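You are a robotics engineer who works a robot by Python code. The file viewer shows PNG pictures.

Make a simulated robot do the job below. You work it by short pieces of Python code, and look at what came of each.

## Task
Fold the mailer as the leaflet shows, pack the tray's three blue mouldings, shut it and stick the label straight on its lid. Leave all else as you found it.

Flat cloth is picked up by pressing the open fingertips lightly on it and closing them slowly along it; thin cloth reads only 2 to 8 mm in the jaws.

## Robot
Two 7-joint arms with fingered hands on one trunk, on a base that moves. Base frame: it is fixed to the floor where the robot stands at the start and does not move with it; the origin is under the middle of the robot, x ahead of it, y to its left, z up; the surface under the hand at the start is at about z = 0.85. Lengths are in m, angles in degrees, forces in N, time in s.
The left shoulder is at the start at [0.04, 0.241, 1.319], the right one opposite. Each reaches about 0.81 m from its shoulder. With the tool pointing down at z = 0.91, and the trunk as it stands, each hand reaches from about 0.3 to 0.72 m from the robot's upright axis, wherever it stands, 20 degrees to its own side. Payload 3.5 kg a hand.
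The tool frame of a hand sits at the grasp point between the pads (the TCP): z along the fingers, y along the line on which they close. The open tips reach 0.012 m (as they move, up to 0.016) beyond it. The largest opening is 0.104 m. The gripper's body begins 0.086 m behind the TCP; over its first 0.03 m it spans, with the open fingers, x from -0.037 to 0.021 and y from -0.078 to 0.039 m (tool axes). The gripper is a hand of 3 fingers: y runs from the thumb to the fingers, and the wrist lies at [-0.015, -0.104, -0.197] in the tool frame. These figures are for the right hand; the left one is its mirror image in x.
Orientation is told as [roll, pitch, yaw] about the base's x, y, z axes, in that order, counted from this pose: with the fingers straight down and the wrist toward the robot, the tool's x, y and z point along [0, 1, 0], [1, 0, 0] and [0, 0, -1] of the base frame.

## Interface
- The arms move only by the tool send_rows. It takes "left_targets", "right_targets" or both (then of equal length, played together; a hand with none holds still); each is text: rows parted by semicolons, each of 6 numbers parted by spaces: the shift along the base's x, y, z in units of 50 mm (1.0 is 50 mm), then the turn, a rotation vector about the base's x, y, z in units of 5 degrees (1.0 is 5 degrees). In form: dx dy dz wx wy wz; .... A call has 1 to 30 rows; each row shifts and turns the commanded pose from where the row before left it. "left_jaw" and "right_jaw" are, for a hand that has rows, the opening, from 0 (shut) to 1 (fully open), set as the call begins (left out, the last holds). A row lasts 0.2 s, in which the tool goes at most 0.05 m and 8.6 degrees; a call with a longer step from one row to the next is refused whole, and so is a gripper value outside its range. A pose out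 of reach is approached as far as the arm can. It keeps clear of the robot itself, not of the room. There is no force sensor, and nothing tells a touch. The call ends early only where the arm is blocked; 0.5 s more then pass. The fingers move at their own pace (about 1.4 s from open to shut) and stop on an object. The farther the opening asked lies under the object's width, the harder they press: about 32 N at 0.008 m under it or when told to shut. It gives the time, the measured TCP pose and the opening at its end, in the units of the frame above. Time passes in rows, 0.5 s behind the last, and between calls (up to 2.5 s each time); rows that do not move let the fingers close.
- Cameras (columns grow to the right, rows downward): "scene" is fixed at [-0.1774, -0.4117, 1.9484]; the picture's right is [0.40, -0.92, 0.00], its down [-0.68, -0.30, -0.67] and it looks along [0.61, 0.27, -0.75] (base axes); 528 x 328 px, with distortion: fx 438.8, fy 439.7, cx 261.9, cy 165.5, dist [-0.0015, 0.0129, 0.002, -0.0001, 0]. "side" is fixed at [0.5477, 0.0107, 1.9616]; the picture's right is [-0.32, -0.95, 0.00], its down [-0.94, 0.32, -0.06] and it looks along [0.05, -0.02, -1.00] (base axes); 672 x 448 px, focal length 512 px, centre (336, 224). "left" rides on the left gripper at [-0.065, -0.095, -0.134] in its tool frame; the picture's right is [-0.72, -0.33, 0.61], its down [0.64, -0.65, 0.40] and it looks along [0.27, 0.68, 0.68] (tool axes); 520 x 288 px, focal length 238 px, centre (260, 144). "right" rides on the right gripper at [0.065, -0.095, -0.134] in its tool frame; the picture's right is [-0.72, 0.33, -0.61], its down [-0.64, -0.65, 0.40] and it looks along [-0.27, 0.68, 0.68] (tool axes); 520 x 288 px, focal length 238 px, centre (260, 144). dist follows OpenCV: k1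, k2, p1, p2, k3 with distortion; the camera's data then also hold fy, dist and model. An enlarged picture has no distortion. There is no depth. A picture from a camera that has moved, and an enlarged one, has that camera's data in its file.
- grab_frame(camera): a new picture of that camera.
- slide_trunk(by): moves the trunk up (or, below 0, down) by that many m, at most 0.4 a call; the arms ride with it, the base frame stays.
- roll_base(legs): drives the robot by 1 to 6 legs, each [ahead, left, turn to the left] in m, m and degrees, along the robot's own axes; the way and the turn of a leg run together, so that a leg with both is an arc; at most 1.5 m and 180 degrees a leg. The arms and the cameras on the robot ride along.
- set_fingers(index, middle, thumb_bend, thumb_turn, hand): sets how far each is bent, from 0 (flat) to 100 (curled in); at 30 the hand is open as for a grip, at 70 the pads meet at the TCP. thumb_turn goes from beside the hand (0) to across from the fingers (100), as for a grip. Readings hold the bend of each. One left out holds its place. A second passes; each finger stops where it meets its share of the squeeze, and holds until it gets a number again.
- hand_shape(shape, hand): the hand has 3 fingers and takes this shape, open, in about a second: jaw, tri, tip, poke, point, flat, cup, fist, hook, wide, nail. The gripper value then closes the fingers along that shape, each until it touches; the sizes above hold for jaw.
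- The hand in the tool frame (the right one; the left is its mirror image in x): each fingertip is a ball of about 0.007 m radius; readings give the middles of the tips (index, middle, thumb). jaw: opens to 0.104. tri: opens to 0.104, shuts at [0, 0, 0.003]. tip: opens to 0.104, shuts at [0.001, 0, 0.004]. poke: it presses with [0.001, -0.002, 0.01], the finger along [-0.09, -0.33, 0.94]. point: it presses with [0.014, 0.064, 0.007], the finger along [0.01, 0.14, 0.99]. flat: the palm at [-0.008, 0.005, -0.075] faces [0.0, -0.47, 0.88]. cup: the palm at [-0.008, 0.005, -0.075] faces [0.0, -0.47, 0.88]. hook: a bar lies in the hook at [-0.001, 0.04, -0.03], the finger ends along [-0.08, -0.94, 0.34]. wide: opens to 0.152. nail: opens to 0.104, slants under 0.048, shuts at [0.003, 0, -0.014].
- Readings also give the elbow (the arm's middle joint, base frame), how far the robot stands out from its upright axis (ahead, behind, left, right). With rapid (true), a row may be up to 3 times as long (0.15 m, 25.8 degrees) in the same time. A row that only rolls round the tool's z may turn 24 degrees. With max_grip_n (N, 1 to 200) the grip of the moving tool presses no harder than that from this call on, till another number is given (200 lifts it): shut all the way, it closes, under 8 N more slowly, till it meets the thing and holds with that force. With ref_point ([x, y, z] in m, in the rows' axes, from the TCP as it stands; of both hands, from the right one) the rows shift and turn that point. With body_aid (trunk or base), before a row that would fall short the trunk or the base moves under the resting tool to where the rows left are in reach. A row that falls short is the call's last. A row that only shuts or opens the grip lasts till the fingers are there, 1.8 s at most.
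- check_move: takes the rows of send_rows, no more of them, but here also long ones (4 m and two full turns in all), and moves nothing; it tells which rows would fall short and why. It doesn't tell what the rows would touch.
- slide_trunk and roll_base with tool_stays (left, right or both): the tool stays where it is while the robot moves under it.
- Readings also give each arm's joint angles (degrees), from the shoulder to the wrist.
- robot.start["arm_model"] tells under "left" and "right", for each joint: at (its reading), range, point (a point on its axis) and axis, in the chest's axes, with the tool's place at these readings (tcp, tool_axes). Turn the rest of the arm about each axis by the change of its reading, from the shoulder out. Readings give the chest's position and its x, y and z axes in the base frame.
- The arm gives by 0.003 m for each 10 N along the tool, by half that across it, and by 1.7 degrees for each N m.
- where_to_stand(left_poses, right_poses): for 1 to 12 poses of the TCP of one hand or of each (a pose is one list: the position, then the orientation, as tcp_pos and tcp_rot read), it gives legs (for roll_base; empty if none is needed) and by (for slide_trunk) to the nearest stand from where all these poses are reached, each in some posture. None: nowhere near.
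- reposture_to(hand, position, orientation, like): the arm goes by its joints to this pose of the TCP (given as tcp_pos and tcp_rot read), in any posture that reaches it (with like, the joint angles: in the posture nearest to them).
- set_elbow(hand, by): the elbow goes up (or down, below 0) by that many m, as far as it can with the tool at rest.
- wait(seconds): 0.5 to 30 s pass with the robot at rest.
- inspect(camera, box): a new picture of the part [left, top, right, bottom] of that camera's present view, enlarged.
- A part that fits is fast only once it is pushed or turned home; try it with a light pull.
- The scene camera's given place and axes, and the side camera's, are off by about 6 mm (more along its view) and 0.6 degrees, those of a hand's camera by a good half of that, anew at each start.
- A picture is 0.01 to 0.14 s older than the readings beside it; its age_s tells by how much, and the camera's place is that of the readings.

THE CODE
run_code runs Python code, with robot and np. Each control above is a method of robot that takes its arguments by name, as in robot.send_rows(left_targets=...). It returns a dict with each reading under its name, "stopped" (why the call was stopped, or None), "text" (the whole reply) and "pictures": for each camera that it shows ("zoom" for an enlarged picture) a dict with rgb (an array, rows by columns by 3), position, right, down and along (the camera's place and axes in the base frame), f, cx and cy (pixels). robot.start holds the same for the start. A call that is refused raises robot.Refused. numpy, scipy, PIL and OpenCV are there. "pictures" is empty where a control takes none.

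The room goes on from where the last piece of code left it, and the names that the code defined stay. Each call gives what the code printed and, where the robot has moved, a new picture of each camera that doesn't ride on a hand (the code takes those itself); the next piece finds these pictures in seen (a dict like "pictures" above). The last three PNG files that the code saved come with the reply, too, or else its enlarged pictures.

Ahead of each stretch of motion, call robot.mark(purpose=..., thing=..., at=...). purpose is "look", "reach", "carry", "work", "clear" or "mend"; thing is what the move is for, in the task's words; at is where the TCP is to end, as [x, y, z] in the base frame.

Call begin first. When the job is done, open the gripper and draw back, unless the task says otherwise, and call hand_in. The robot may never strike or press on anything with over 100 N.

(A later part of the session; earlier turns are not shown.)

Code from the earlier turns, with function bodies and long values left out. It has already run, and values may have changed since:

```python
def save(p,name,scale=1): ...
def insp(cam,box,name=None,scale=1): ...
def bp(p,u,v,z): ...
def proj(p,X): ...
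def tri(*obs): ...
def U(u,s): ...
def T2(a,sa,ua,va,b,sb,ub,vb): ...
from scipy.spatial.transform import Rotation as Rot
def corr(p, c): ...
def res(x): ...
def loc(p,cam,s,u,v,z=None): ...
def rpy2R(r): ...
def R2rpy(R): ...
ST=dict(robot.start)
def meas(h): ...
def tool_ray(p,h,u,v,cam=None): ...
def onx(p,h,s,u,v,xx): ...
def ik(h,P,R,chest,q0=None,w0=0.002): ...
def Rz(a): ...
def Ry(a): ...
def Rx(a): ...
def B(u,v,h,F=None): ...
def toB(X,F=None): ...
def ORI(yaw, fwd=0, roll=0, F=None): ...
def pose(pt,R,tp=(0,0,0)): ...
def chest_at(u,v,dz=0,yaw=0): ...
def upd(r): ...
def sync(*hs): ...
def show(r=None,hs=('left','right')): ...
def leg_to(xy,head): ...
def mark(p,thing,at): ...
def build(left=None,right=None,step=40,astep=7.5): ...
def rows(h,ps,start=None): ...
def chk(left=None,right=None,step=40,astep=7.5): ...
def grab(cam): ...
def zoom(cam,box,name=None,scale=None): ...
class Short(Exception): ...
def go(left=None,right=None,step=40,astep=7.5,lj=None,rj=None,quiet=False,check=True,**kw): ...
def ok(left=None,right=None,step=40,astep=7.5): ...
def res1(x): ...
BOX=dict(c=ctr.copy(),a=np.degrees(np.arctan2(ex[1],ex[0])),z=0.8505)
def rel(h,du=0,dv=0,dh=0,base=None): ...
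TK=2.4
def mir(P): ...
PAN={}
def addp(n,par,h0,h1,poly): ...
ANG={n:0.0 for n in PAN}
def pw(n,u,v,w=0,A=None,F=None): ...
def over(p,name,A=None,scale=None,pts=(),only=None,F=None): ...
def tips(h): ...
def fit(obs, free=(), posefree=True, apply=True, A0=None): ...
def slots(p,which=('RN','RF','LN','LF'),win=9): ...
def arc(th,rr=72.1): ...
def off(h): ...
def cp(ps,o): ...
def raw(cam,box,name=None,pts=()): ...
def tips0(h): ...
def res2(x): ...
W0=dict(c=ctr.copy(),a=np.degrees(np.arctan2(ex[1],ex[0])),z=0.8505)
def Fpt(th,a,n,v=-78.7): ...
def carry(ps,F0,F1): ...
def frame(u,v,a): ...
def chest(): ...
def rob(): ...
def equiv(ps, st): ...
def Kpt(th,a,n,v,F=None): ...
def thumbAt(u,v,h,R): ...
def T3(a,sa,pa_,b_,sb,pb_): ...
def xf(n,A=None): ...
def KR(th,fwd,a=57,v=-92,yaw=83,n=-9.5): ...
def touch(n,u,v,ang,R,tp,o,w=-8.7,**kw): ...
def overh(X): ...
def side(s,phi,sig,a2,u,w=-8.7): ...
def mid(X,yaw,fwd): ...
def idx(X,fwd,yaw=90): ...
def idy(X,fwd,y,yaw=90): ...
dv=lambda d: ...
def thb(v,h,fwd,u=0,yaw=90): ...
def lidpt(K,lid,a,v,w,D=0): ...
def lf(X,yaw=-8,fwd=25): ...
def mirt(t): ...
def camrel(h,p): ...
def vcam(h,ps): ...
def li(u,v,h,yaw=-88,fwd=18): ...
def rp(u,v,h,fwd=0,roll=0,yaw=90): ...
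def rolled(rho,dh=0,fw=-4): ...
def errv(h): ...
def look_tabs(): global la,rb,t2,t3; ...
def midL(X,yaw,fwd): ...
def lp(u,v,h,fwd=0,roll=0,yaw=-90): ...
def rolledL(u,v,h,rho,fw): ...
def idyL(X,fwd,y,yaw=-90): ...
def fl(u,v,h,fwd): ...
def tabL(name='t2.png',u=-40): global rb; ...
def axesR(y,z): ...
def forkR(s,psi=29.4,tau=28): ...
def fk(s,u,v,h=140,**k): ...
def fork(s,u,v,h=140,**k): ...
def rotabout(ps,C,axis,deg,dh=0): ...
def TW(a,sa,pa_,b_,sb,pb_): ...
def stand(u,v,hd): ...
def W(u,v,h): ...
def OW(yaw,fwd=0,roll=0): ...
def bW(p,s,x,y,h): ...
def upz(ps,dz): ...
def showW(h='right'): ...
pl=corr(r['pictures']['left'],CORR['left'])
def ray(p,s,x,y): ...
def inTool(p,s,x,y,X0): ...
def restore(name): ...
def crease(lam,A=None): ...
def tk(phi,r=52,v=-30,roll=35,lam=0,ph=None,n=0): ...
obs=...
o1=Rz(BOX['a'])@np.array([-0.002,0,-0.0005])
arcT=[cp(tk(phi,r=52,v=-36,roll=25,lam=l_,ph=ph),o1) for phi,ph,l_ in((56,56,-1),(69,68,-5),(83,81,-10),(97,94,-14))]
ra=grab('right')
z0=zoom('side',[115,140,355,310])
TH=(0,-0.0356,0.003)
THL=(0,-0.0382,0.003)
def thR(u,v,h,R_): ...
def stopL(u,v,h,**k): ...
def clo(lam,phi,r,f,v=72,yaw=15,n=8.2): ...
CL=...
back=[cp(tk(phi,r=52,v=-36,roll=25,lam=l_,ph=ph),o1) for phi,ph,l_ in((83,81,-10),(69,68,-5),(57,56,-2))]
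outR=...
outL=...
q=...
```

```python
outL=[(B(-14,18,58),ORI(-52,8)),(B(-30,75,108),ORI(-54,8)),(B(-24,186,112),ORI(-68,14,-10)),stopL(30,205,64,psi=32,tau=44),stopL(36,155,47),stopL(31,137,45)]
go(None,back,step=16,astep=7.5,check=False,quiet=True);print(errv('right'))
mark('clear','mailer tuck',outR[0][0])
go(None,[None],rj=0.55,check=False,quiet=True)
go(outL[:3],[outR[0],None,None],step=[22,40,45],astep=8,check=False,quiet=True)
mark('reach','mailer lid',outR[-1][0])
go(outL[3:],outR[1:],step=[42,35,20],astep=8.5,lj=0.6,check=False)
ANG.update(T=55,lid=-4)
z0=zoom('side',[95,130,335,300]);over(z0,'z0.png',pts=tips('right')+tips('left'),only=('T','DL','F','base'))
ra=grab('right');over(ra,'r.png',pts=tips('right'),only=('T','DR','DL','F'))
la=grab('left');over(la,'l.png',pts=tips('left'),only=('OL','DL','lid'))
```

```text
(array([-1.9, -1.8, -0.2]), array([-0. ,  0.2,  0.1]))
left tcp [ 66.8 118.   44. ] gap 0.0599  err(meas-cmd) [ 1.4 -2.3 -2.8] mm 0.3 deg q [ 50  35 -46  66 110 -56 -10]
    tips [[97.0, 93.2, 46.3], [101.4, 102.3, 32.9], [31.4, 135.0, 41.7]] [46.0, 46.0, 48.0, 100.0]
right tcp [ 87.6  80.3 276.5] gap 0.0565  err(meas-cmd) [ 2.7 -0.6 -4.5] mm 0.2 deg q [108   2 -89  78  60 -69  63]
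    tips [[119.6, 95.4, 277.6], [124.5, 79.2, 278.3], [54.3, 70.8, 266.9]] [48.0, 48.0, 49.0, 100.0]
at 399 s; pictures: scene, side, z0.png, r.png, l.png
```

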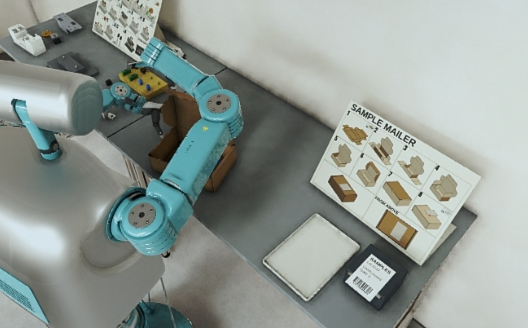

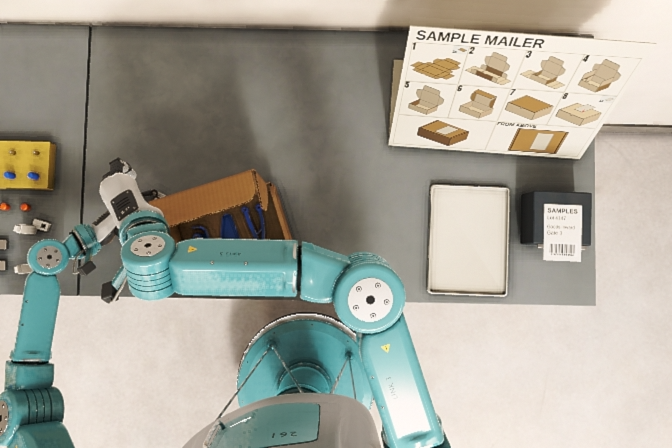

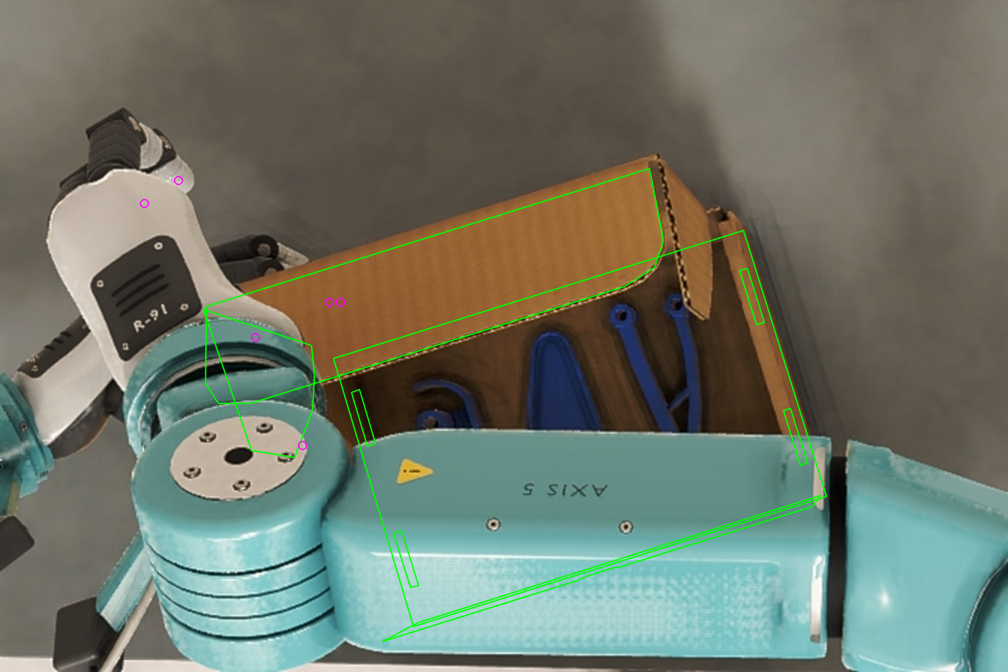

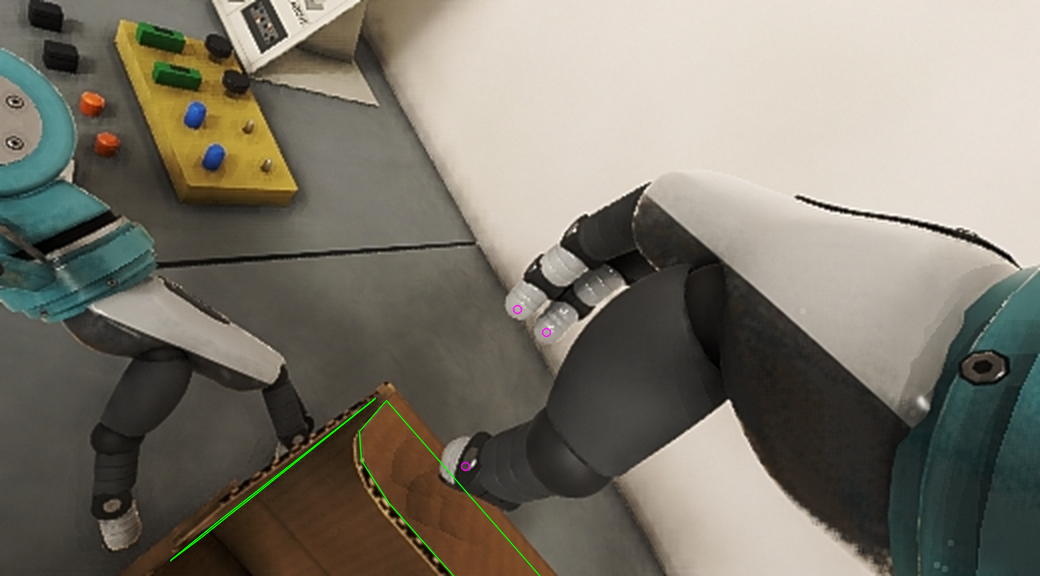

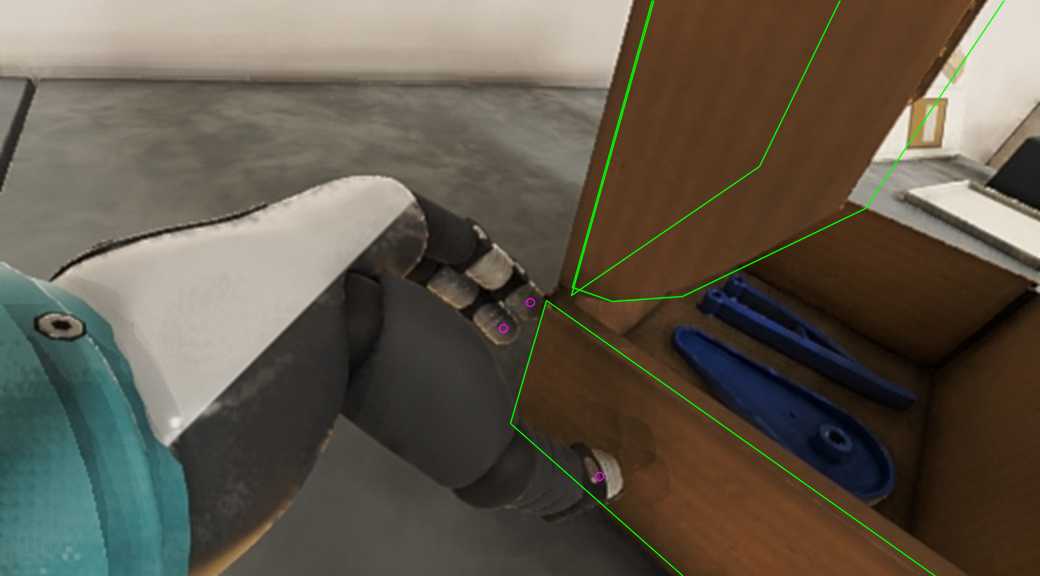

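```python
obs=[(z0,1.5,657,156,'lid',298,-106.8,0),(z0,1.5,692,313,'DR',269,-170,0),(z0,1.5,708,318,'DR',213.8,-170,0),(z0,1.5,622,290,'T',364.5,-82,0),(z0,1.5,720,210,'K',149,-114.7,0),(z0,1.5,729,211,'OR',77.5,-190.8,0),
(ra,2,387,384,'lid',298,106.8,0),(ra,2,375,497,'T',364.5,82,0),(ra,2,230,495,'DL',269,170,0),(la,2,546,300,'OL',77.5,190.8,0),(la,2,511,424,'OL',77.5,117.6,0),(la,2,846,203,'DL',213.8,170,0),(la,2,556,293,'lid',149,106.8,-1.2)]
fit(obs,('lid','DL','DR','T'),apply=False)
fit(obs,('lid','DL','DR','T'),posefree=False)
over(ra,'r.png',pts=tips('right'),only=('T','DR','DL','F'));over(la,'l.png',pts=tips('left'),only=('OL','DL','lid'));print(ANG)
```

```text
pose [-26.4 -69.3] 16.91 {'lid': -5.2, 'DL': 84.5, 'DR': 96.2, 'T': 62.9} res mm [-0.8 -0.1 -0.8 -3.8  0.4  2.1  1.1 -1.   0.7  3.6 -0.1 -0.6  0.  -0.8  1.1  1.7 -2.4  1.5 -2.5 -0.1 -3.1 -0.7  0.4 -0.4  1.7 -1.1]
pose [-27.2 -70.6] 17.27 {'lid': -5.6, 'DL': 83.2, 'DR': 96.9, 'T': 63.3} res mm [-0.5 -0.9 -0.9 -4.4  0.4  1.9  1.8 -1.9  1.4  3.8  0.5 -0.4 -0.  -0.   1.5  2.7 -3.2  1.5 -0.8  0.6 -1.4  0.2  1.7 -0.1  3.4 -0.4]
{'base': 0.14304857164226395, 'F': 86.07916911174748, 'K': 91.0, 'lid': -5.631237237259019, 'T': 63.283037489128105, 'FeL': 86, 'KeL': 87.43567061178703, 'OL': 89.30736061401144, 'SL': 88, 'IL': 96, 'DL': 83.20430396643728, 'FeR': 90, 'KeR': 90, 'OR': 88.59703216633773, 'SR': 78, 'IR': 102, 'DR': 96.93061541958032}
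at 399 s; pictures: r.png, l.png
```

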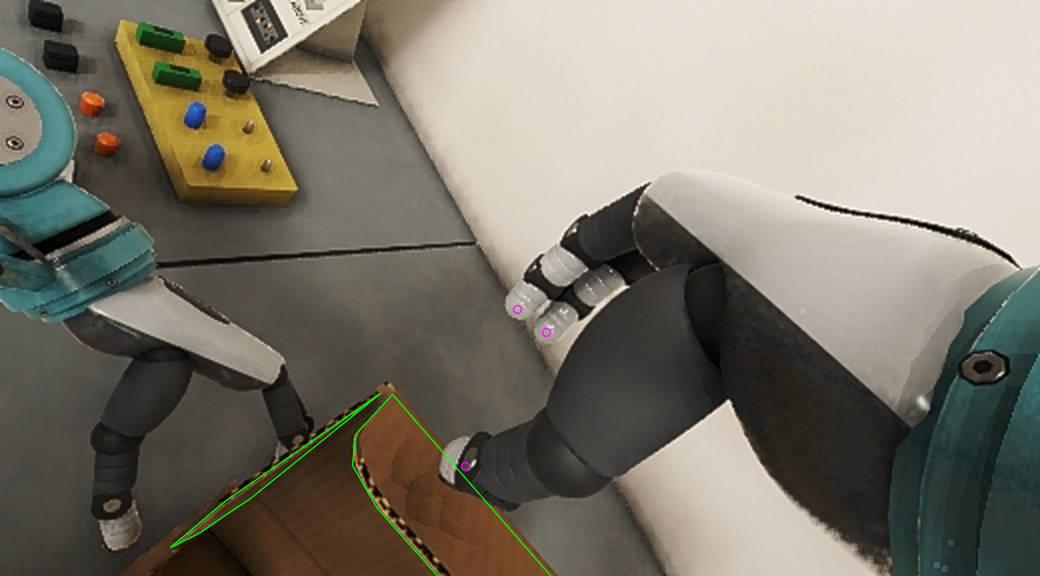

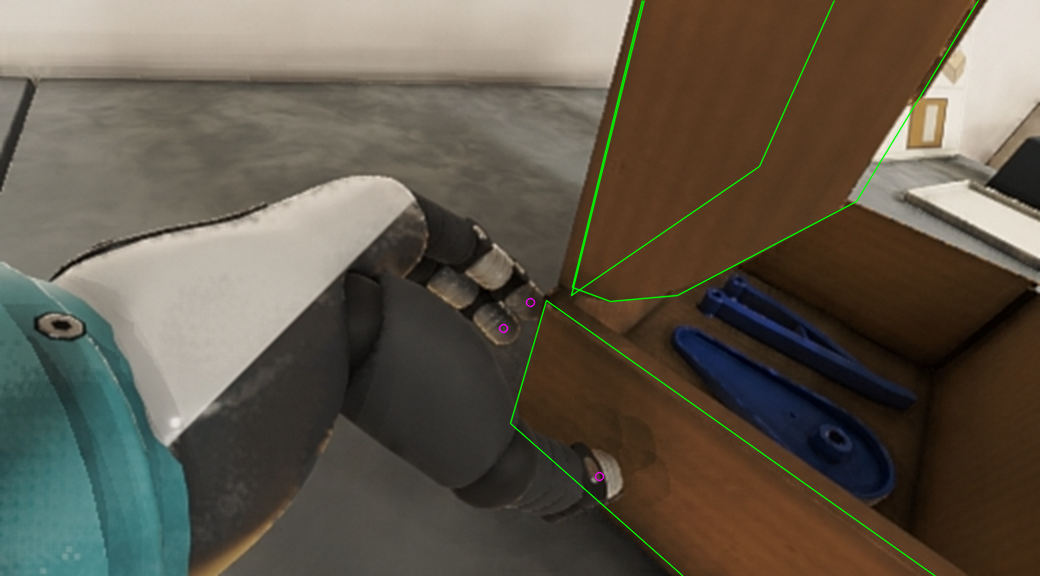

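```python
oR=off('right')
mark('work','mailer lid',clo(72,100,41,25)[0])
go([rel('left',-11.5,-7,2)],[cp(clo(-4.6,63,52,10,n=10),oR)],step=8,check=False,quiet=True)
go(None,[cp(clo(3,66,51.5,10),oR*0.9),cp(clo(12,69,51,11),oR*0.8),cp(clo(25,74,49,13),oR*0.6),cp(clo(38,77,47,17),oR*0.4)],step=16,check=False);show(None,['left'])
ANG.update(T=77,lid=37)
z0=zoom('side',[95,150,335,310]);over(z0,'z0.png',pts=tips('right'),only=('T','lid','F','base'))
ra=grab('right');over(ra,'r.png',pts=tips('right'),only=('T','DL','F'))
la=grab('left');over(la,'l.png',pts=tips('left'),only=('OL','DL'))
```

```text
right tcp [-34.3  81.5 198.7] gap 0.0557  err(meas-cmd) [-2.3  0.7  4.8] mm 1.5 deg q [103   6 -98 114  36 -82  97]
    tips [[-5.0, 94.8, 204.8], [1.1, 79.6, 206.4], [-65.9, 72.4, 184.2]] [51.0, 50.0, 48.0, 100.0]
left tcp [ 55.7 113.2  48.1] gap 0.061  err(meas-cmd) [ 1.8 -0.1 -0.7] mm 0.3 deg q [ 49  37 -47  71 109 -53  -7]
    tips [[88.3, 87.6, 49.1], [90.4, 97.6, 37.1], [20.2, 130.0, 45.7]] [44.0, 46.0, 48.0, 100.0]
at 403 s; pictures: scene, side, z0.png, r.png, l.png
```

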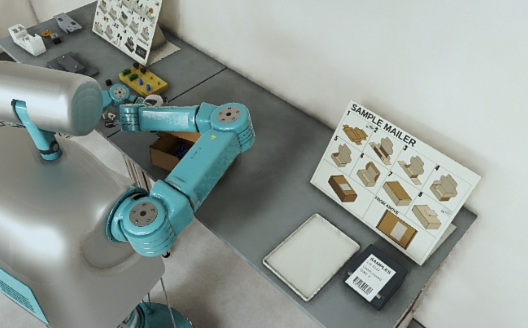

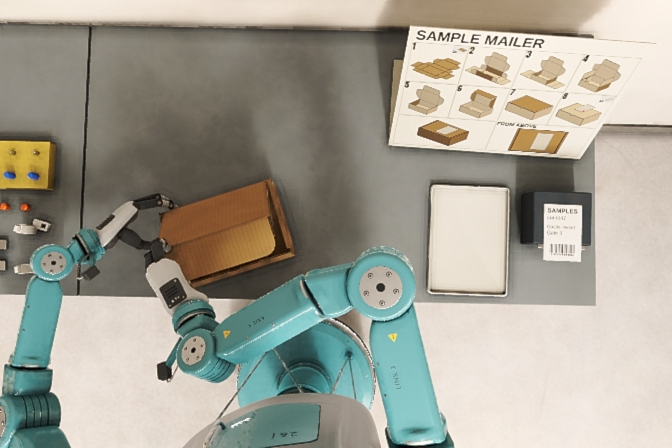

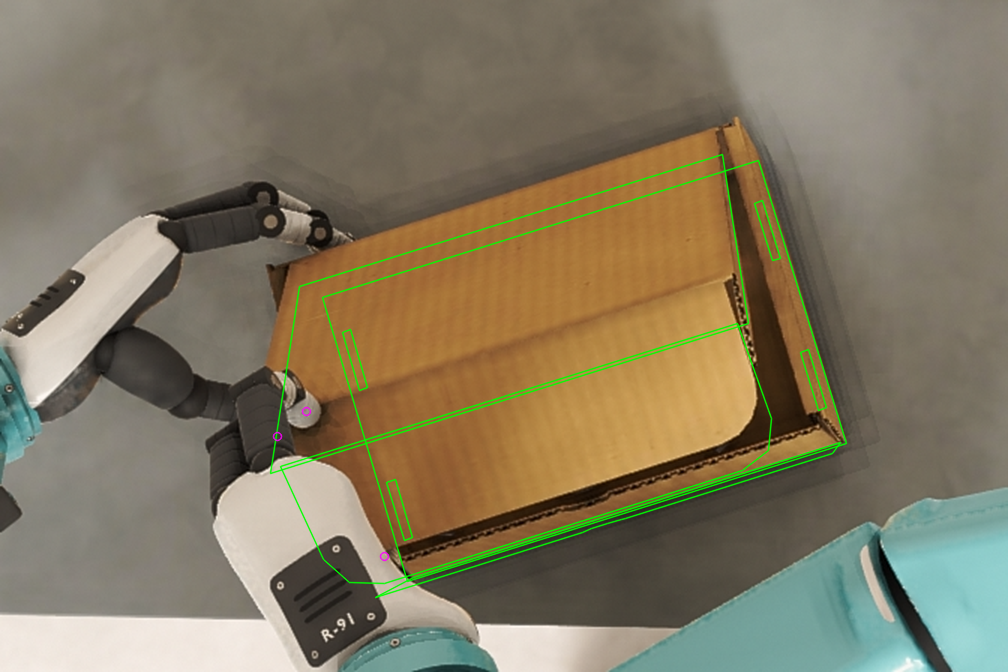

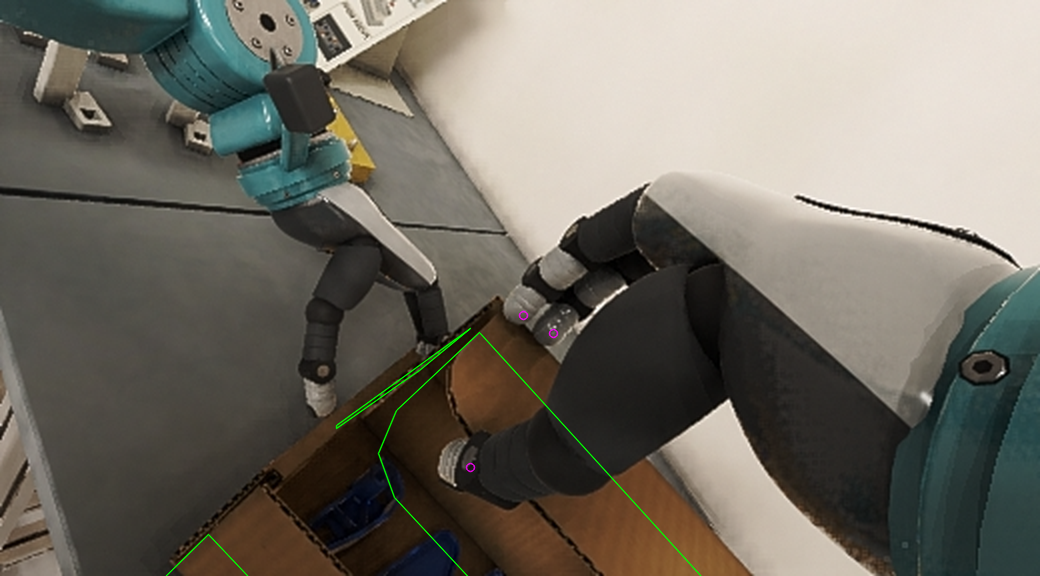

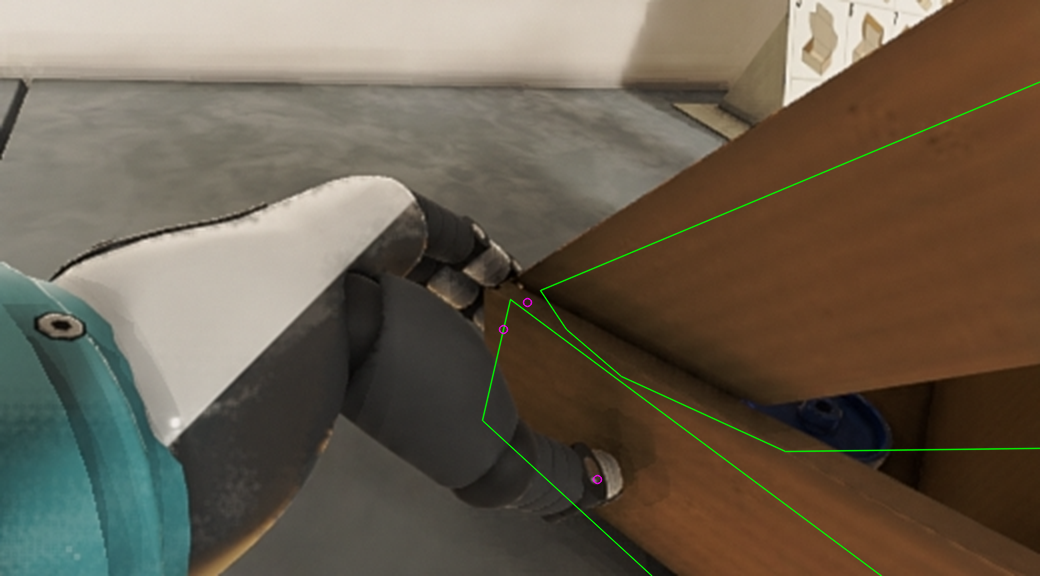

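```python
def TB(a,sa,pa_,b_,sb,pb_):
    X,e=tri((a,U(pa_[0],sa),U(pa_[1],sa)),(b_,U(pb_[0],sb),U(pb_[1],sb)));return np.round(toB(X),1),round(e[0]*2000,1)
print('front-left top',TB(z0,1.5,(397,557),ra,2,(272,476)))
print('back-left top',TB(z0,1.5,(267,266),la,2,(487,288)))
r2=zoom('right',[180,130,320,288],'r2.png')
l2=zoom('left',[230,110,440,240],'l2.png')
sc=zoom('scene',[120,75,260,200],'s2.png')
```

```text
front-left top (array([-61.2, 105.6,  87.1]), 22.1)
back-left top (array([ 87.6, 118.6,  73.6]), 0.6)
at 403 s; pictures: r2.png, l2.png, s2.png
```

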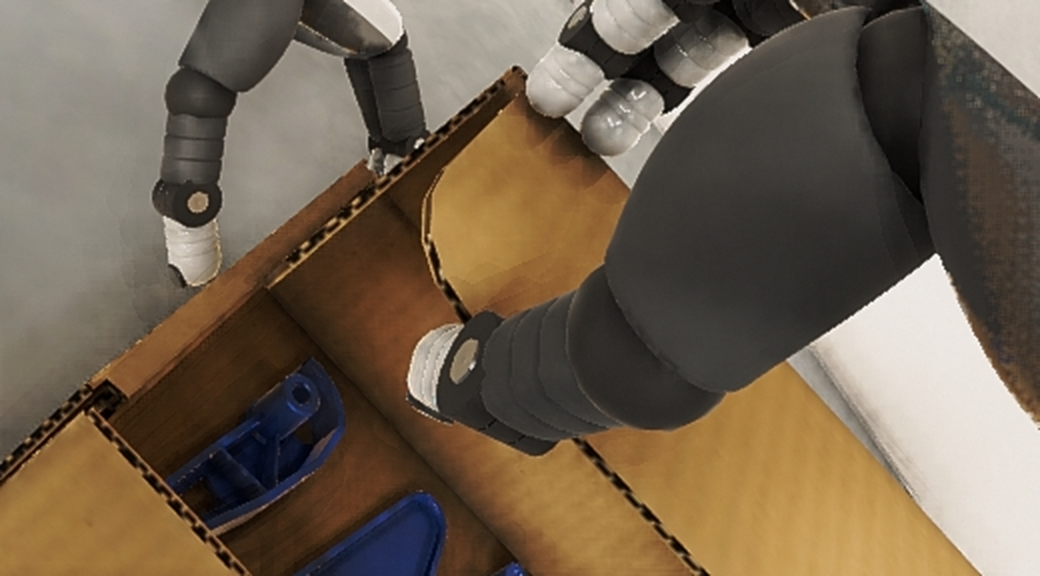

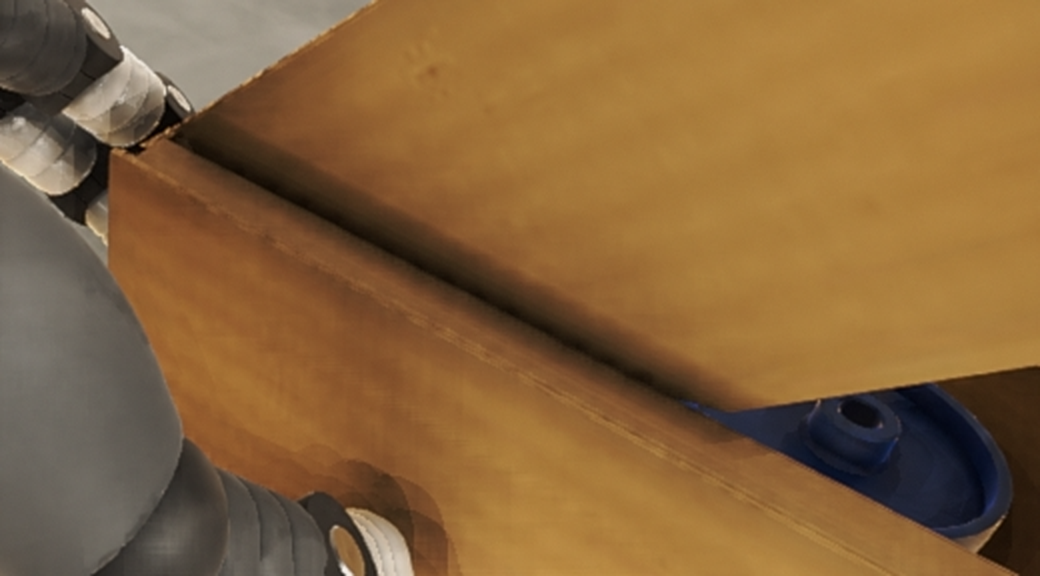

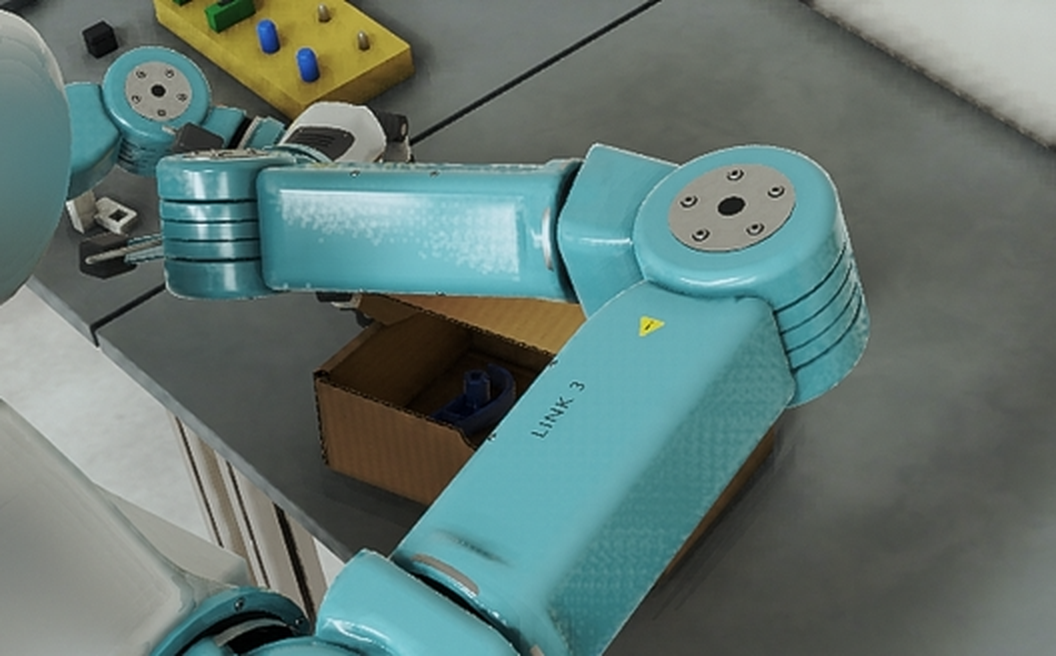

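```python
def xf(n,A=None):
    A=A or ANG;p=PAN[n]
    if p['par'] is None:
        Ri=Rot.from_rotvec([0,np.radians(A.get('tilt',0)),0]).as_matrix();o_=np.array([77.7,0,0]);return Ri,o_-Ri@o_
    R_,t=xf(p['par'],A);ax=np.r_[p['h1']-p['h0'],0];o_=np.r_[p['h0'],TK/2]
    Ri=Rot.from_rotvec(ax*np.radians(A[n])).as_matrix()
    return R_@Ri,R_@(o_-Ri@o_)+t
ANG['tilt']=0.0
A1=dict(ANG,tilt=8,lid=38,T=80,DL=90)
obs=[(z0,1.5,267,266,'OL',77.5,190.8,0),(z0,1.5,736,119,'OR',77.5,-190.8,0),(z0,1.5,717,128,'lid',149,-106.8,0),(z0,1.5,289,262,'lid',149,106.8,0),(z0,1.5,732,275,'lid',298,-106.8,0),(z0,1.5,713,448,'T',364.5,-82,0),(z0,1.5,816,428,'F',-148.6,-114.7,0),(z0,1.5,843,441,'OR',-77.5,-117.6,0),(z0,1.5,408,580,'F',-76.5,114.7,0),(z0,1.5,755,358,'DR',269,-170,0),
(la,2,487,288,'OL',77.5,190.8,0),(l2,2,725,410,'DL',213.8,170,0),(r2,2,516,68,'lid',298,106.8,0),(r2,2,440,275,'T',364.5,82,0),(r2,2,90,415,'F',-148.6,114.7,0),(r2,2,88,385,'OL',-77.5,190.8,0),(r2,2,268,288,'DL',269,170,0),(sc,2,317,373,'F',-148.6,114.7,0),(sc,2,328,468,'F',-76.5,114.7,0)]
BOX0=dict(BOX);ANG0=dict(ANG)
fit(obs,('tilt','lid','DL','DR','T','F','K'),A0=A1)
over(z0,'z0.png',pts=tips('right'),only=('T','lid','F','base'));over(r2,'r2.png',pts=tips('right'),only=('T','DL','F','lid'))
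def inP(n,X):
    R_,t=xf(n);return np.round(R_.T@(toB(X)-t)-[0,0,1.2],1)
print('crease',np.round(pl('lid',298,0),1),'tip',np.round(pl('T',364.5,0),1))
for X in tips('right'): print('T',inP('T',X),'lid',inP('lid',X))
for X in tips('left'): print('K',inP('K',X),'OL',inP('OL',X))
```

```text
pose [-29.6 -70.6] 17.57 {'tilt': 10.1, 'lid': 44.5, 'DL': 89.6, 'DR': 96.5, 'T': 54.9, 'F': 87.4, 'K': 90.4} res mm [-0.7  0.5 -0.4 -0.5 -2.7  0.5  0.4  0.5 -0.1  1.3  4.1 -1.5  0.6 -1.3 -0.8  1.2 -4.9  1.8  0.7  3.3 -1.1  0.5 -1.7 -0.7 -2.3  1.5  5.1  5.3 -0.5 -1.7 -0.4  0.1  4.5 -3.9 -0.4  2.9  0.8 -0.4]
crease [  3.9   0.  195.2] tip [-62.6   0.  195.6]
T [304.1  94.1  -9.6] lid [309.3  94.1  -0.5]
T [298.1  78.9 -11.2] lid [307.2  78.9  -6.3]
T [365.1  72.   11.4] lid [327.2  72.   61.4]
K [126.   86.4  -6.1] OL [ 82.3 166.7  31.8]
K [114.5  96.5 -10.3] OL [ 86.5 155.4  21.6]
K [111.1 129.2  60.2] OL [ 16.  151.9 -11.2]
at 403 s; pictures: z0.png, r2.png
```

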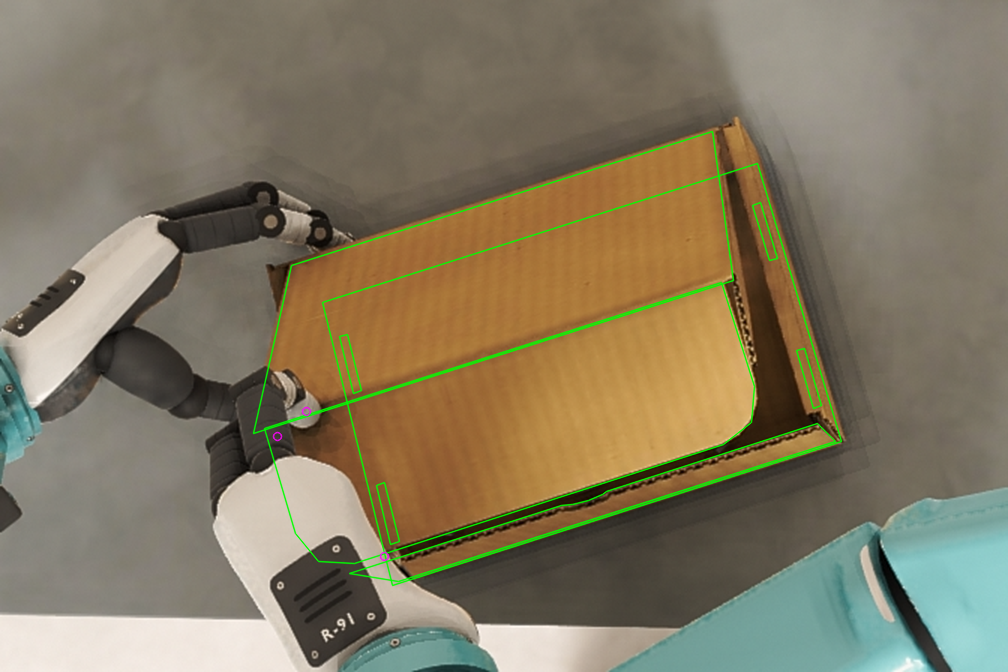

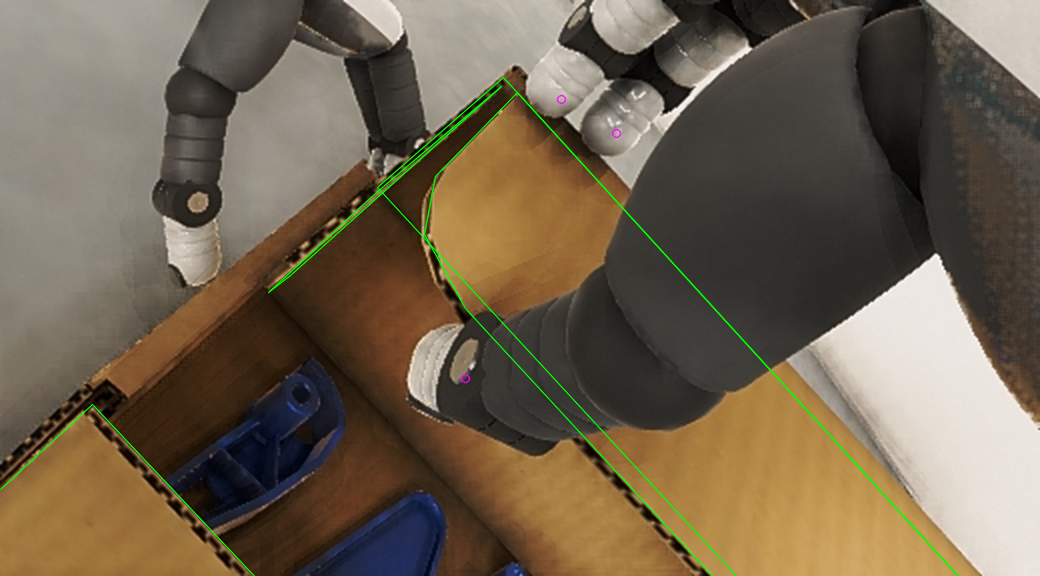

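```python
mark('mend','mailer lid',rel('right',-15,0,5)[0])
r_=go(None,[rel('right',-15,0,5)],step=6,check=False);show(None,['left']);print(errv('right'));print(r_['text'][:600])
ANG.update(tilt=0,lid=34,T=57)
z0=zoom('side',[95,150,335,310]);over(z0,'z0.png',pts=tips('right'),only=('T','lid','F','base'))
ra=grab('right');over(ra,'r.png',pts=tips('right'),only=('T','DL','F'))
```

```text
right tcp [-45.2  81.6 199.2] gap 0.0554  err(meas-cmd) [-0.9  1.3  0.3] mm 0.4 deg q [103   6 -98 117  38 -84  97]
    tips [[-15.7, 94.8, 204.6], [-9.3, 80.1, 205.5], [-79.0, 72.5, 185.2]] [51.0, 48.0, 48.0, 100.0]
left tcp [ 59.4 112.9  47.3] gap 0.0614  err(meas-cmd) [ 2.6  0.5 -1.5] mm 0.3 deg q [ 49  37 -47  71 109 -53  -7]
    tips [[86.4, 88.9, 50.0], [94.0, 97.0, 36.2], [24.0, 130.0, 44.9]] [47.0, 46.0, 46.0, 100.0]
(array([-0.9,  1.3,  0.3]), array([ 0.3, -0.1,  0.2]))
t: 403.7
left_tcp_pos: [0.7024, 0.3224, 0.8978]
left_tcp_rot: [-52.3, 0.0, -30.5]
left_finger_gap: 0.0614
left_shape: jaw
left_bend: [47.0, 46.0, 46.0, 100.0]
left_fingertips: [[-0.0067, 0.0353, 0.0042], [0.0108, 0.0379, 0.0041], [0.0002, -0.0392, 0.0036]]
left_joint angles: [48.7, 37.3, -47.3, 71.3, 109.2, -53.2, -6.6]
left_elbow: [0.4414, 0.6211, 1.0442]
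right_tcp_pos: [0.5974, 0.2925, 1.0497]
right_tcp_rot: [0.3, -17.2, 14.1]
right_finger_gap: 0.0554
right_shape: jaw
right_bend: [51.0, 48.0, 48.0, 100.0]
right_fingertips: [[0.0051, 0.0321, 0.0043], [-0.0107, 0.0346, 0.0041], [-0.0002, -0.03
at 404 s; pictures: scene, side, z0.png, r.png
```

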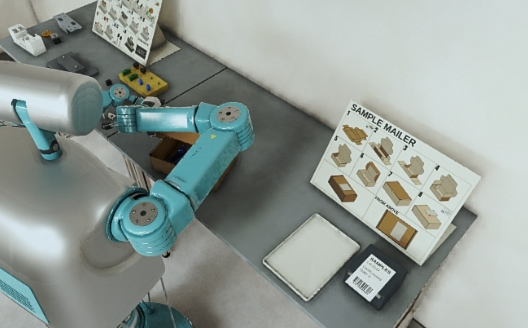

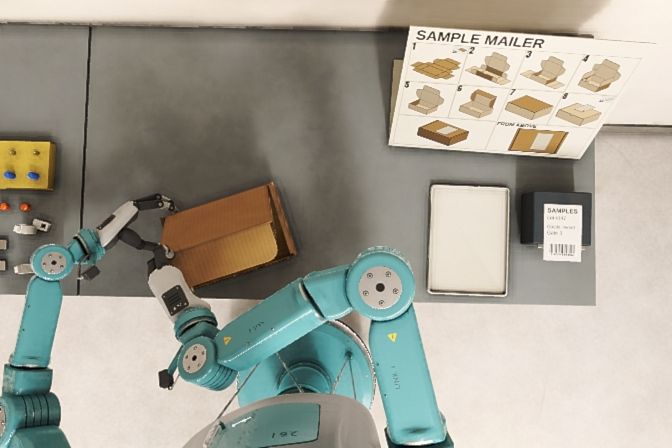

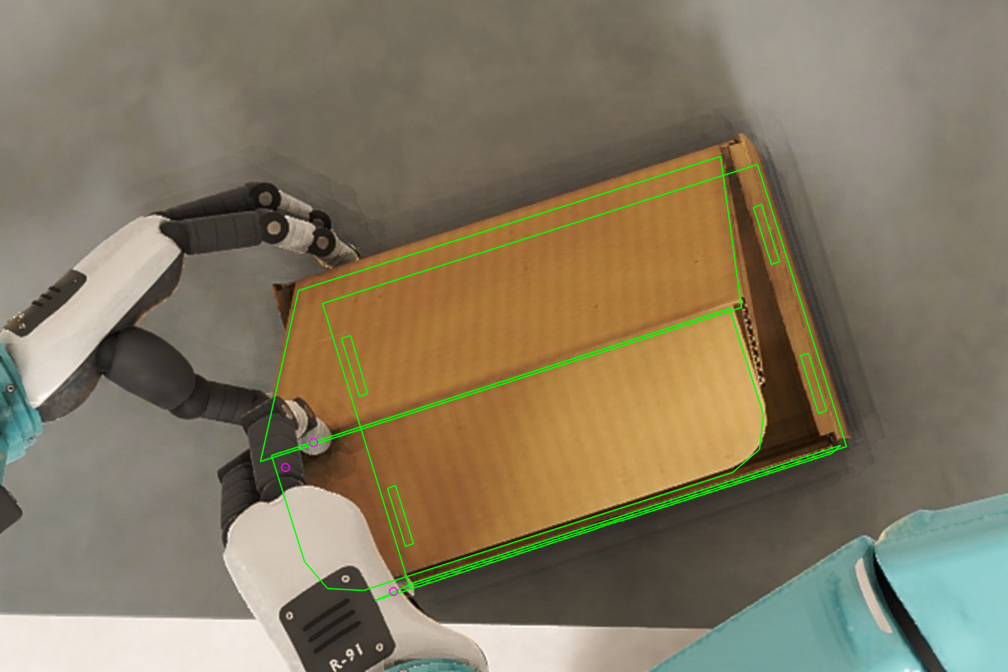

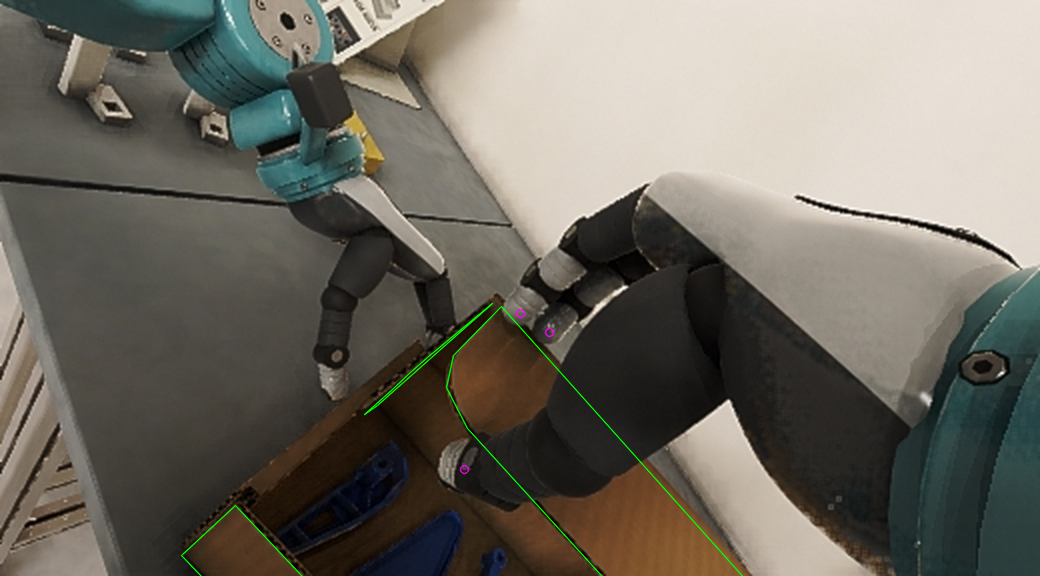

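```python
def idxR(u,v,h,R_,g): return pose(B(u,v,h),R_,(0.006,(g+14)/2000,0.004))
def corner(lam,phi,r,g=68,v=58,yaw=22,nT=8.2,nF=8.2,show_=False):
    # thumb on the tuck at r, index on the lid; returns pose
    C=crease(lam);a=np.radians(lam+phi);l=np.radians(lam)
    X=C+np.array([-np.sin(a),0,np.cos(a)])*r+np.array([np.cos(a),0,np.sin(a)])*nT
    nl=np.array([np.cos(l),0,np.sin(l)]);tl=np.array([np.sin(l),0,-np.cos(l)])
    best=None
    for f in np.arange(-50,70,0.1):
        ps=pose(B(X[0],v,X[2]),ORI(yaw,f),(0,-(g+14)/2000,0.003));I=toB(ps[0]+ps[1]@np.array([0.006,(g+14)/2000,0.004]))
        d=(I-C)@nl;s=(I-C)@tl
        if s>0 and (best is None or abs(d-nF)<best[0]): best=(abs(d-nF),f,s,ps,I)
    if show_: print('lam',lam,'phi',phi,'r',r,'fwd',round(best[1],1),'s',round(best[2],1),'miss',round(best[0],1),'thumb',np.round(X),'idx',np.round(best[4]),end=' ')
    return best[3]
ANG.update(tilt=0,K=90.6)
A3=idxR(42,92,226,ORI(22,-10),96)
for yaw in(22,30):
  q=ST['right_joint angles'];print('yaw',yaw)
  for n_,p_ in [('A3',idxR(42,92,226,ORI(yaw,-10),96))]+[(c_,None) for c_ in((25,78,50,13),(32,80,49,9),(42,80,48,8.2),(52,84,46,8.2),(58,95,43,8.2),(64,103,41,8.2),(71,100,41,8.2))]:
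    if p_ is None: p_=corner(*n_[:3],yaw=yaw,nF=n_[3],show_=True)
    q,e,el=ik('right',*p_,chest(),q);wr=p_[0]+p_[1]@np.array([-.015,-.104,-.197])
    print(np.round(q),round(e,1),'r',round(np.linalg.norm(wr[:2]-np.array(ST['robot x, y, heading'][:2]))*1000))
Aw=[rel('right',0,0,5),idxR(26,92,226,ORI(19,3),96),A3]
print(ok(None,Aw+[corner(25,78,50,nF=13),corner(42,80,48),corner(58,95,43),corner(71,100,41)]))
```

```text
yaw 22
[102.   3. -81.  85.  72. -84.  54.] 0.0 r 427
lam 25 phi 78 r 50 fwd -8.8 s 24.6 miss 0.0 thumb [-38.   0. 205.] idx [ 35.  94. 192.] [ 98.   3. -84.  86.  68. -81.  56.] 0.0 r 429
lam 32 phi 80 r 49 fwd -7.4 s 31.9 miss 0.0 thumb [-52.   0. 189.] idx [ 21.  94. 178.] [ 97.   5. -85.  92.  65. -80.  61.] 0.0 r 410
lam 42 phi 80 r 48 fwd -0.1 s 33.8 miss 0.0 thumb [-69.   0. 166.] idx [  5.  94. 165.] [ 94.   8. -88. 103.  53. -79.  70.] 0.0 r 369
lam 52 phi 84 r 46 fwd 7.8 s 38.5 miss 0.0 thumb [-80.   0. 138.] idx [ -6.  94. 148.] [ 90.  10. -92. 112.  39. -79.  79.] 0.0 r 334
lam 58 phi 95 r 43 fwd 11.8 s 48.6 miss 0.0 thumb [-77.   0. 118.] idx [ -5.  94. 134.] [ 87.  11. -95. 114.  31. -78.  82.] 0.0 r 324
lam 64 phi 103 r 41 fwd 15.4 s 56.2 miss 0.0 thumb [-75.   0. 101.] idx [ -4.  93. 122.] [ 85.  12. -97. 114.  23. -77.  85.] 0.0 r 316
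lam 71 phi 100 r 41 fwd 21.6 s 54.6 miss 0.1 thumb [-80.   0.  83.] idx [-11.  92. 112.] [  81.   13. -101.  117.   11.  -78.   89.] 0.0 r 295
yaw 30
[101.   5. -79.  85.  74. -82.  44.] 0.0 r 437
lam 25 phi 78 r 50 fwd -1.6 s 13.3 miss 0.0 thumb [-38.   0. 205.] idx [ 30. 104. 202.] [ 96.   7. -82.  94.  62. -75.  53.] 0.0 r 410
lam 32 phi 80 r 49 fwd -1.7 s 22.3 miss 0.0 thumb [-52.   0. 189.] idx [ 16. 104. 186.] [ 95.   8. -84.  97.  60. -76.  56.] 0.0 r 397
lam 42 phi 80 r 48 fwd 4.5 s 25.0 miss 0.0 thumb [-69.   0. 166.] idx [ -1. 104. 171.] [ 91.  11. -86. 107.  49. -75.  64.] 0.0 r 361
lam 52 phi 84 r 46 fwd 11.4 s 30.3 miss 0.0 thumb [-80.   0. 138.] idx [-13. 103. 153.] [ 86.  13. -89. 115.  35. -74.  71.] 0.0 r 332
lam 58 phi 95 r 43 fwd 14.7 s 41.0 miss 0.0 thumb [-77.   0. 118.] idx [-12. 103. 138.] [ 83.  15. -92. 116.  27. -72.  73.] 0.0 r 326
lam 64 phi 103 r 41 fwd 17.7 s 49.1 miss 0.0 thumb [-75.   0. 101.] idx [-10. 102. 125.] [ 80.  15. -94. 116.  20. -70.  75.] 0.0 r 321
lam 71 phi 100 r 41 fwd 23.1 s 48.1 miss 0.1 thumb [-80.   0.  83.] idx [-17. 101. 114.] [ 76.  17. -96. 118.   8. -70.  79.] 0.0 r 304
['every row is in reach']
at 404 s; pictures: scene, side
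```

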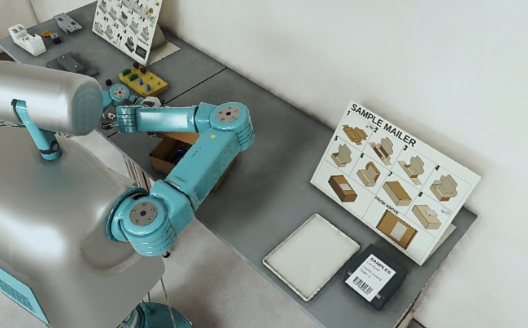

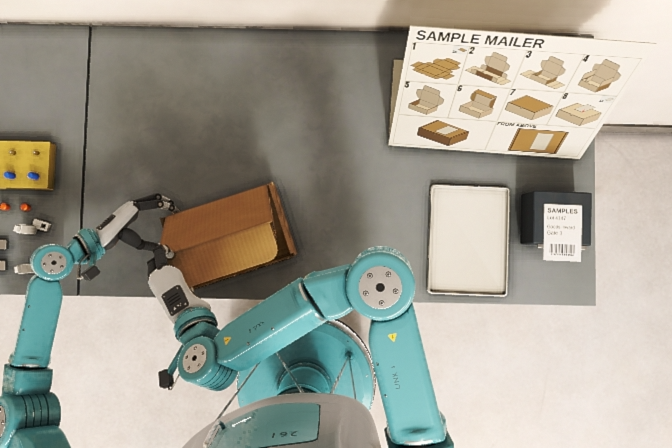

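```python
Aw=[rel('right',-1,0,6),idxR(24,92,225,ORI(18,3),96),idxR(44,90,228,ORI(20,-12),96)]
mark('mend','mailer lid',Aw[-1][0])
go(None,Aw,step=[3,12,12],astep=6,rj=0.92,check=False);show(None,['left'])
ANG.update(tilt=0,lid=22,T=68)
z0=zoom('side',[95,150,335,310]);over(z0,'z0.png',pts=tips('right'),only=('T','lid','F','base'))
ra=grab('right');over(ra,'r.png',pts=tips('right'),only=('T','DL','F'))
la=grab('left');over(la,'l.png',pts=tips('left'),only=('OL','DL'))
```

```text
right tcp [ -6.5  67.  244.2] gap 0.0949  err(meas-cmd) [-2.8  0.8  0.9] mm 0.4 deg q [107   3 -86  82  79 -81  56]
    tips [[41.1, 91.6, 227.8], [46.8, 74.7, 228.4], [-58.0, 47.5, 252.8]] [33.0, 33.0, 34.0, 98.0]
left tcp [ 59.4 113.1  46.9] gap 0.0619  err(meas-cmd) [ 2.6  0.7 -1.9] mm 0.3 deg q [ 49  37 -47  71 109 -53  -7]
    tips [[89.3, 88.4, 49.3], [94.0, 97.1, 35.9], [24.1, 130.2, 44.5]] [46.0, 46.0, 46.0, 100.0]
at 406 s; pictures: scene, side, z0.png, r.png, l.png
```

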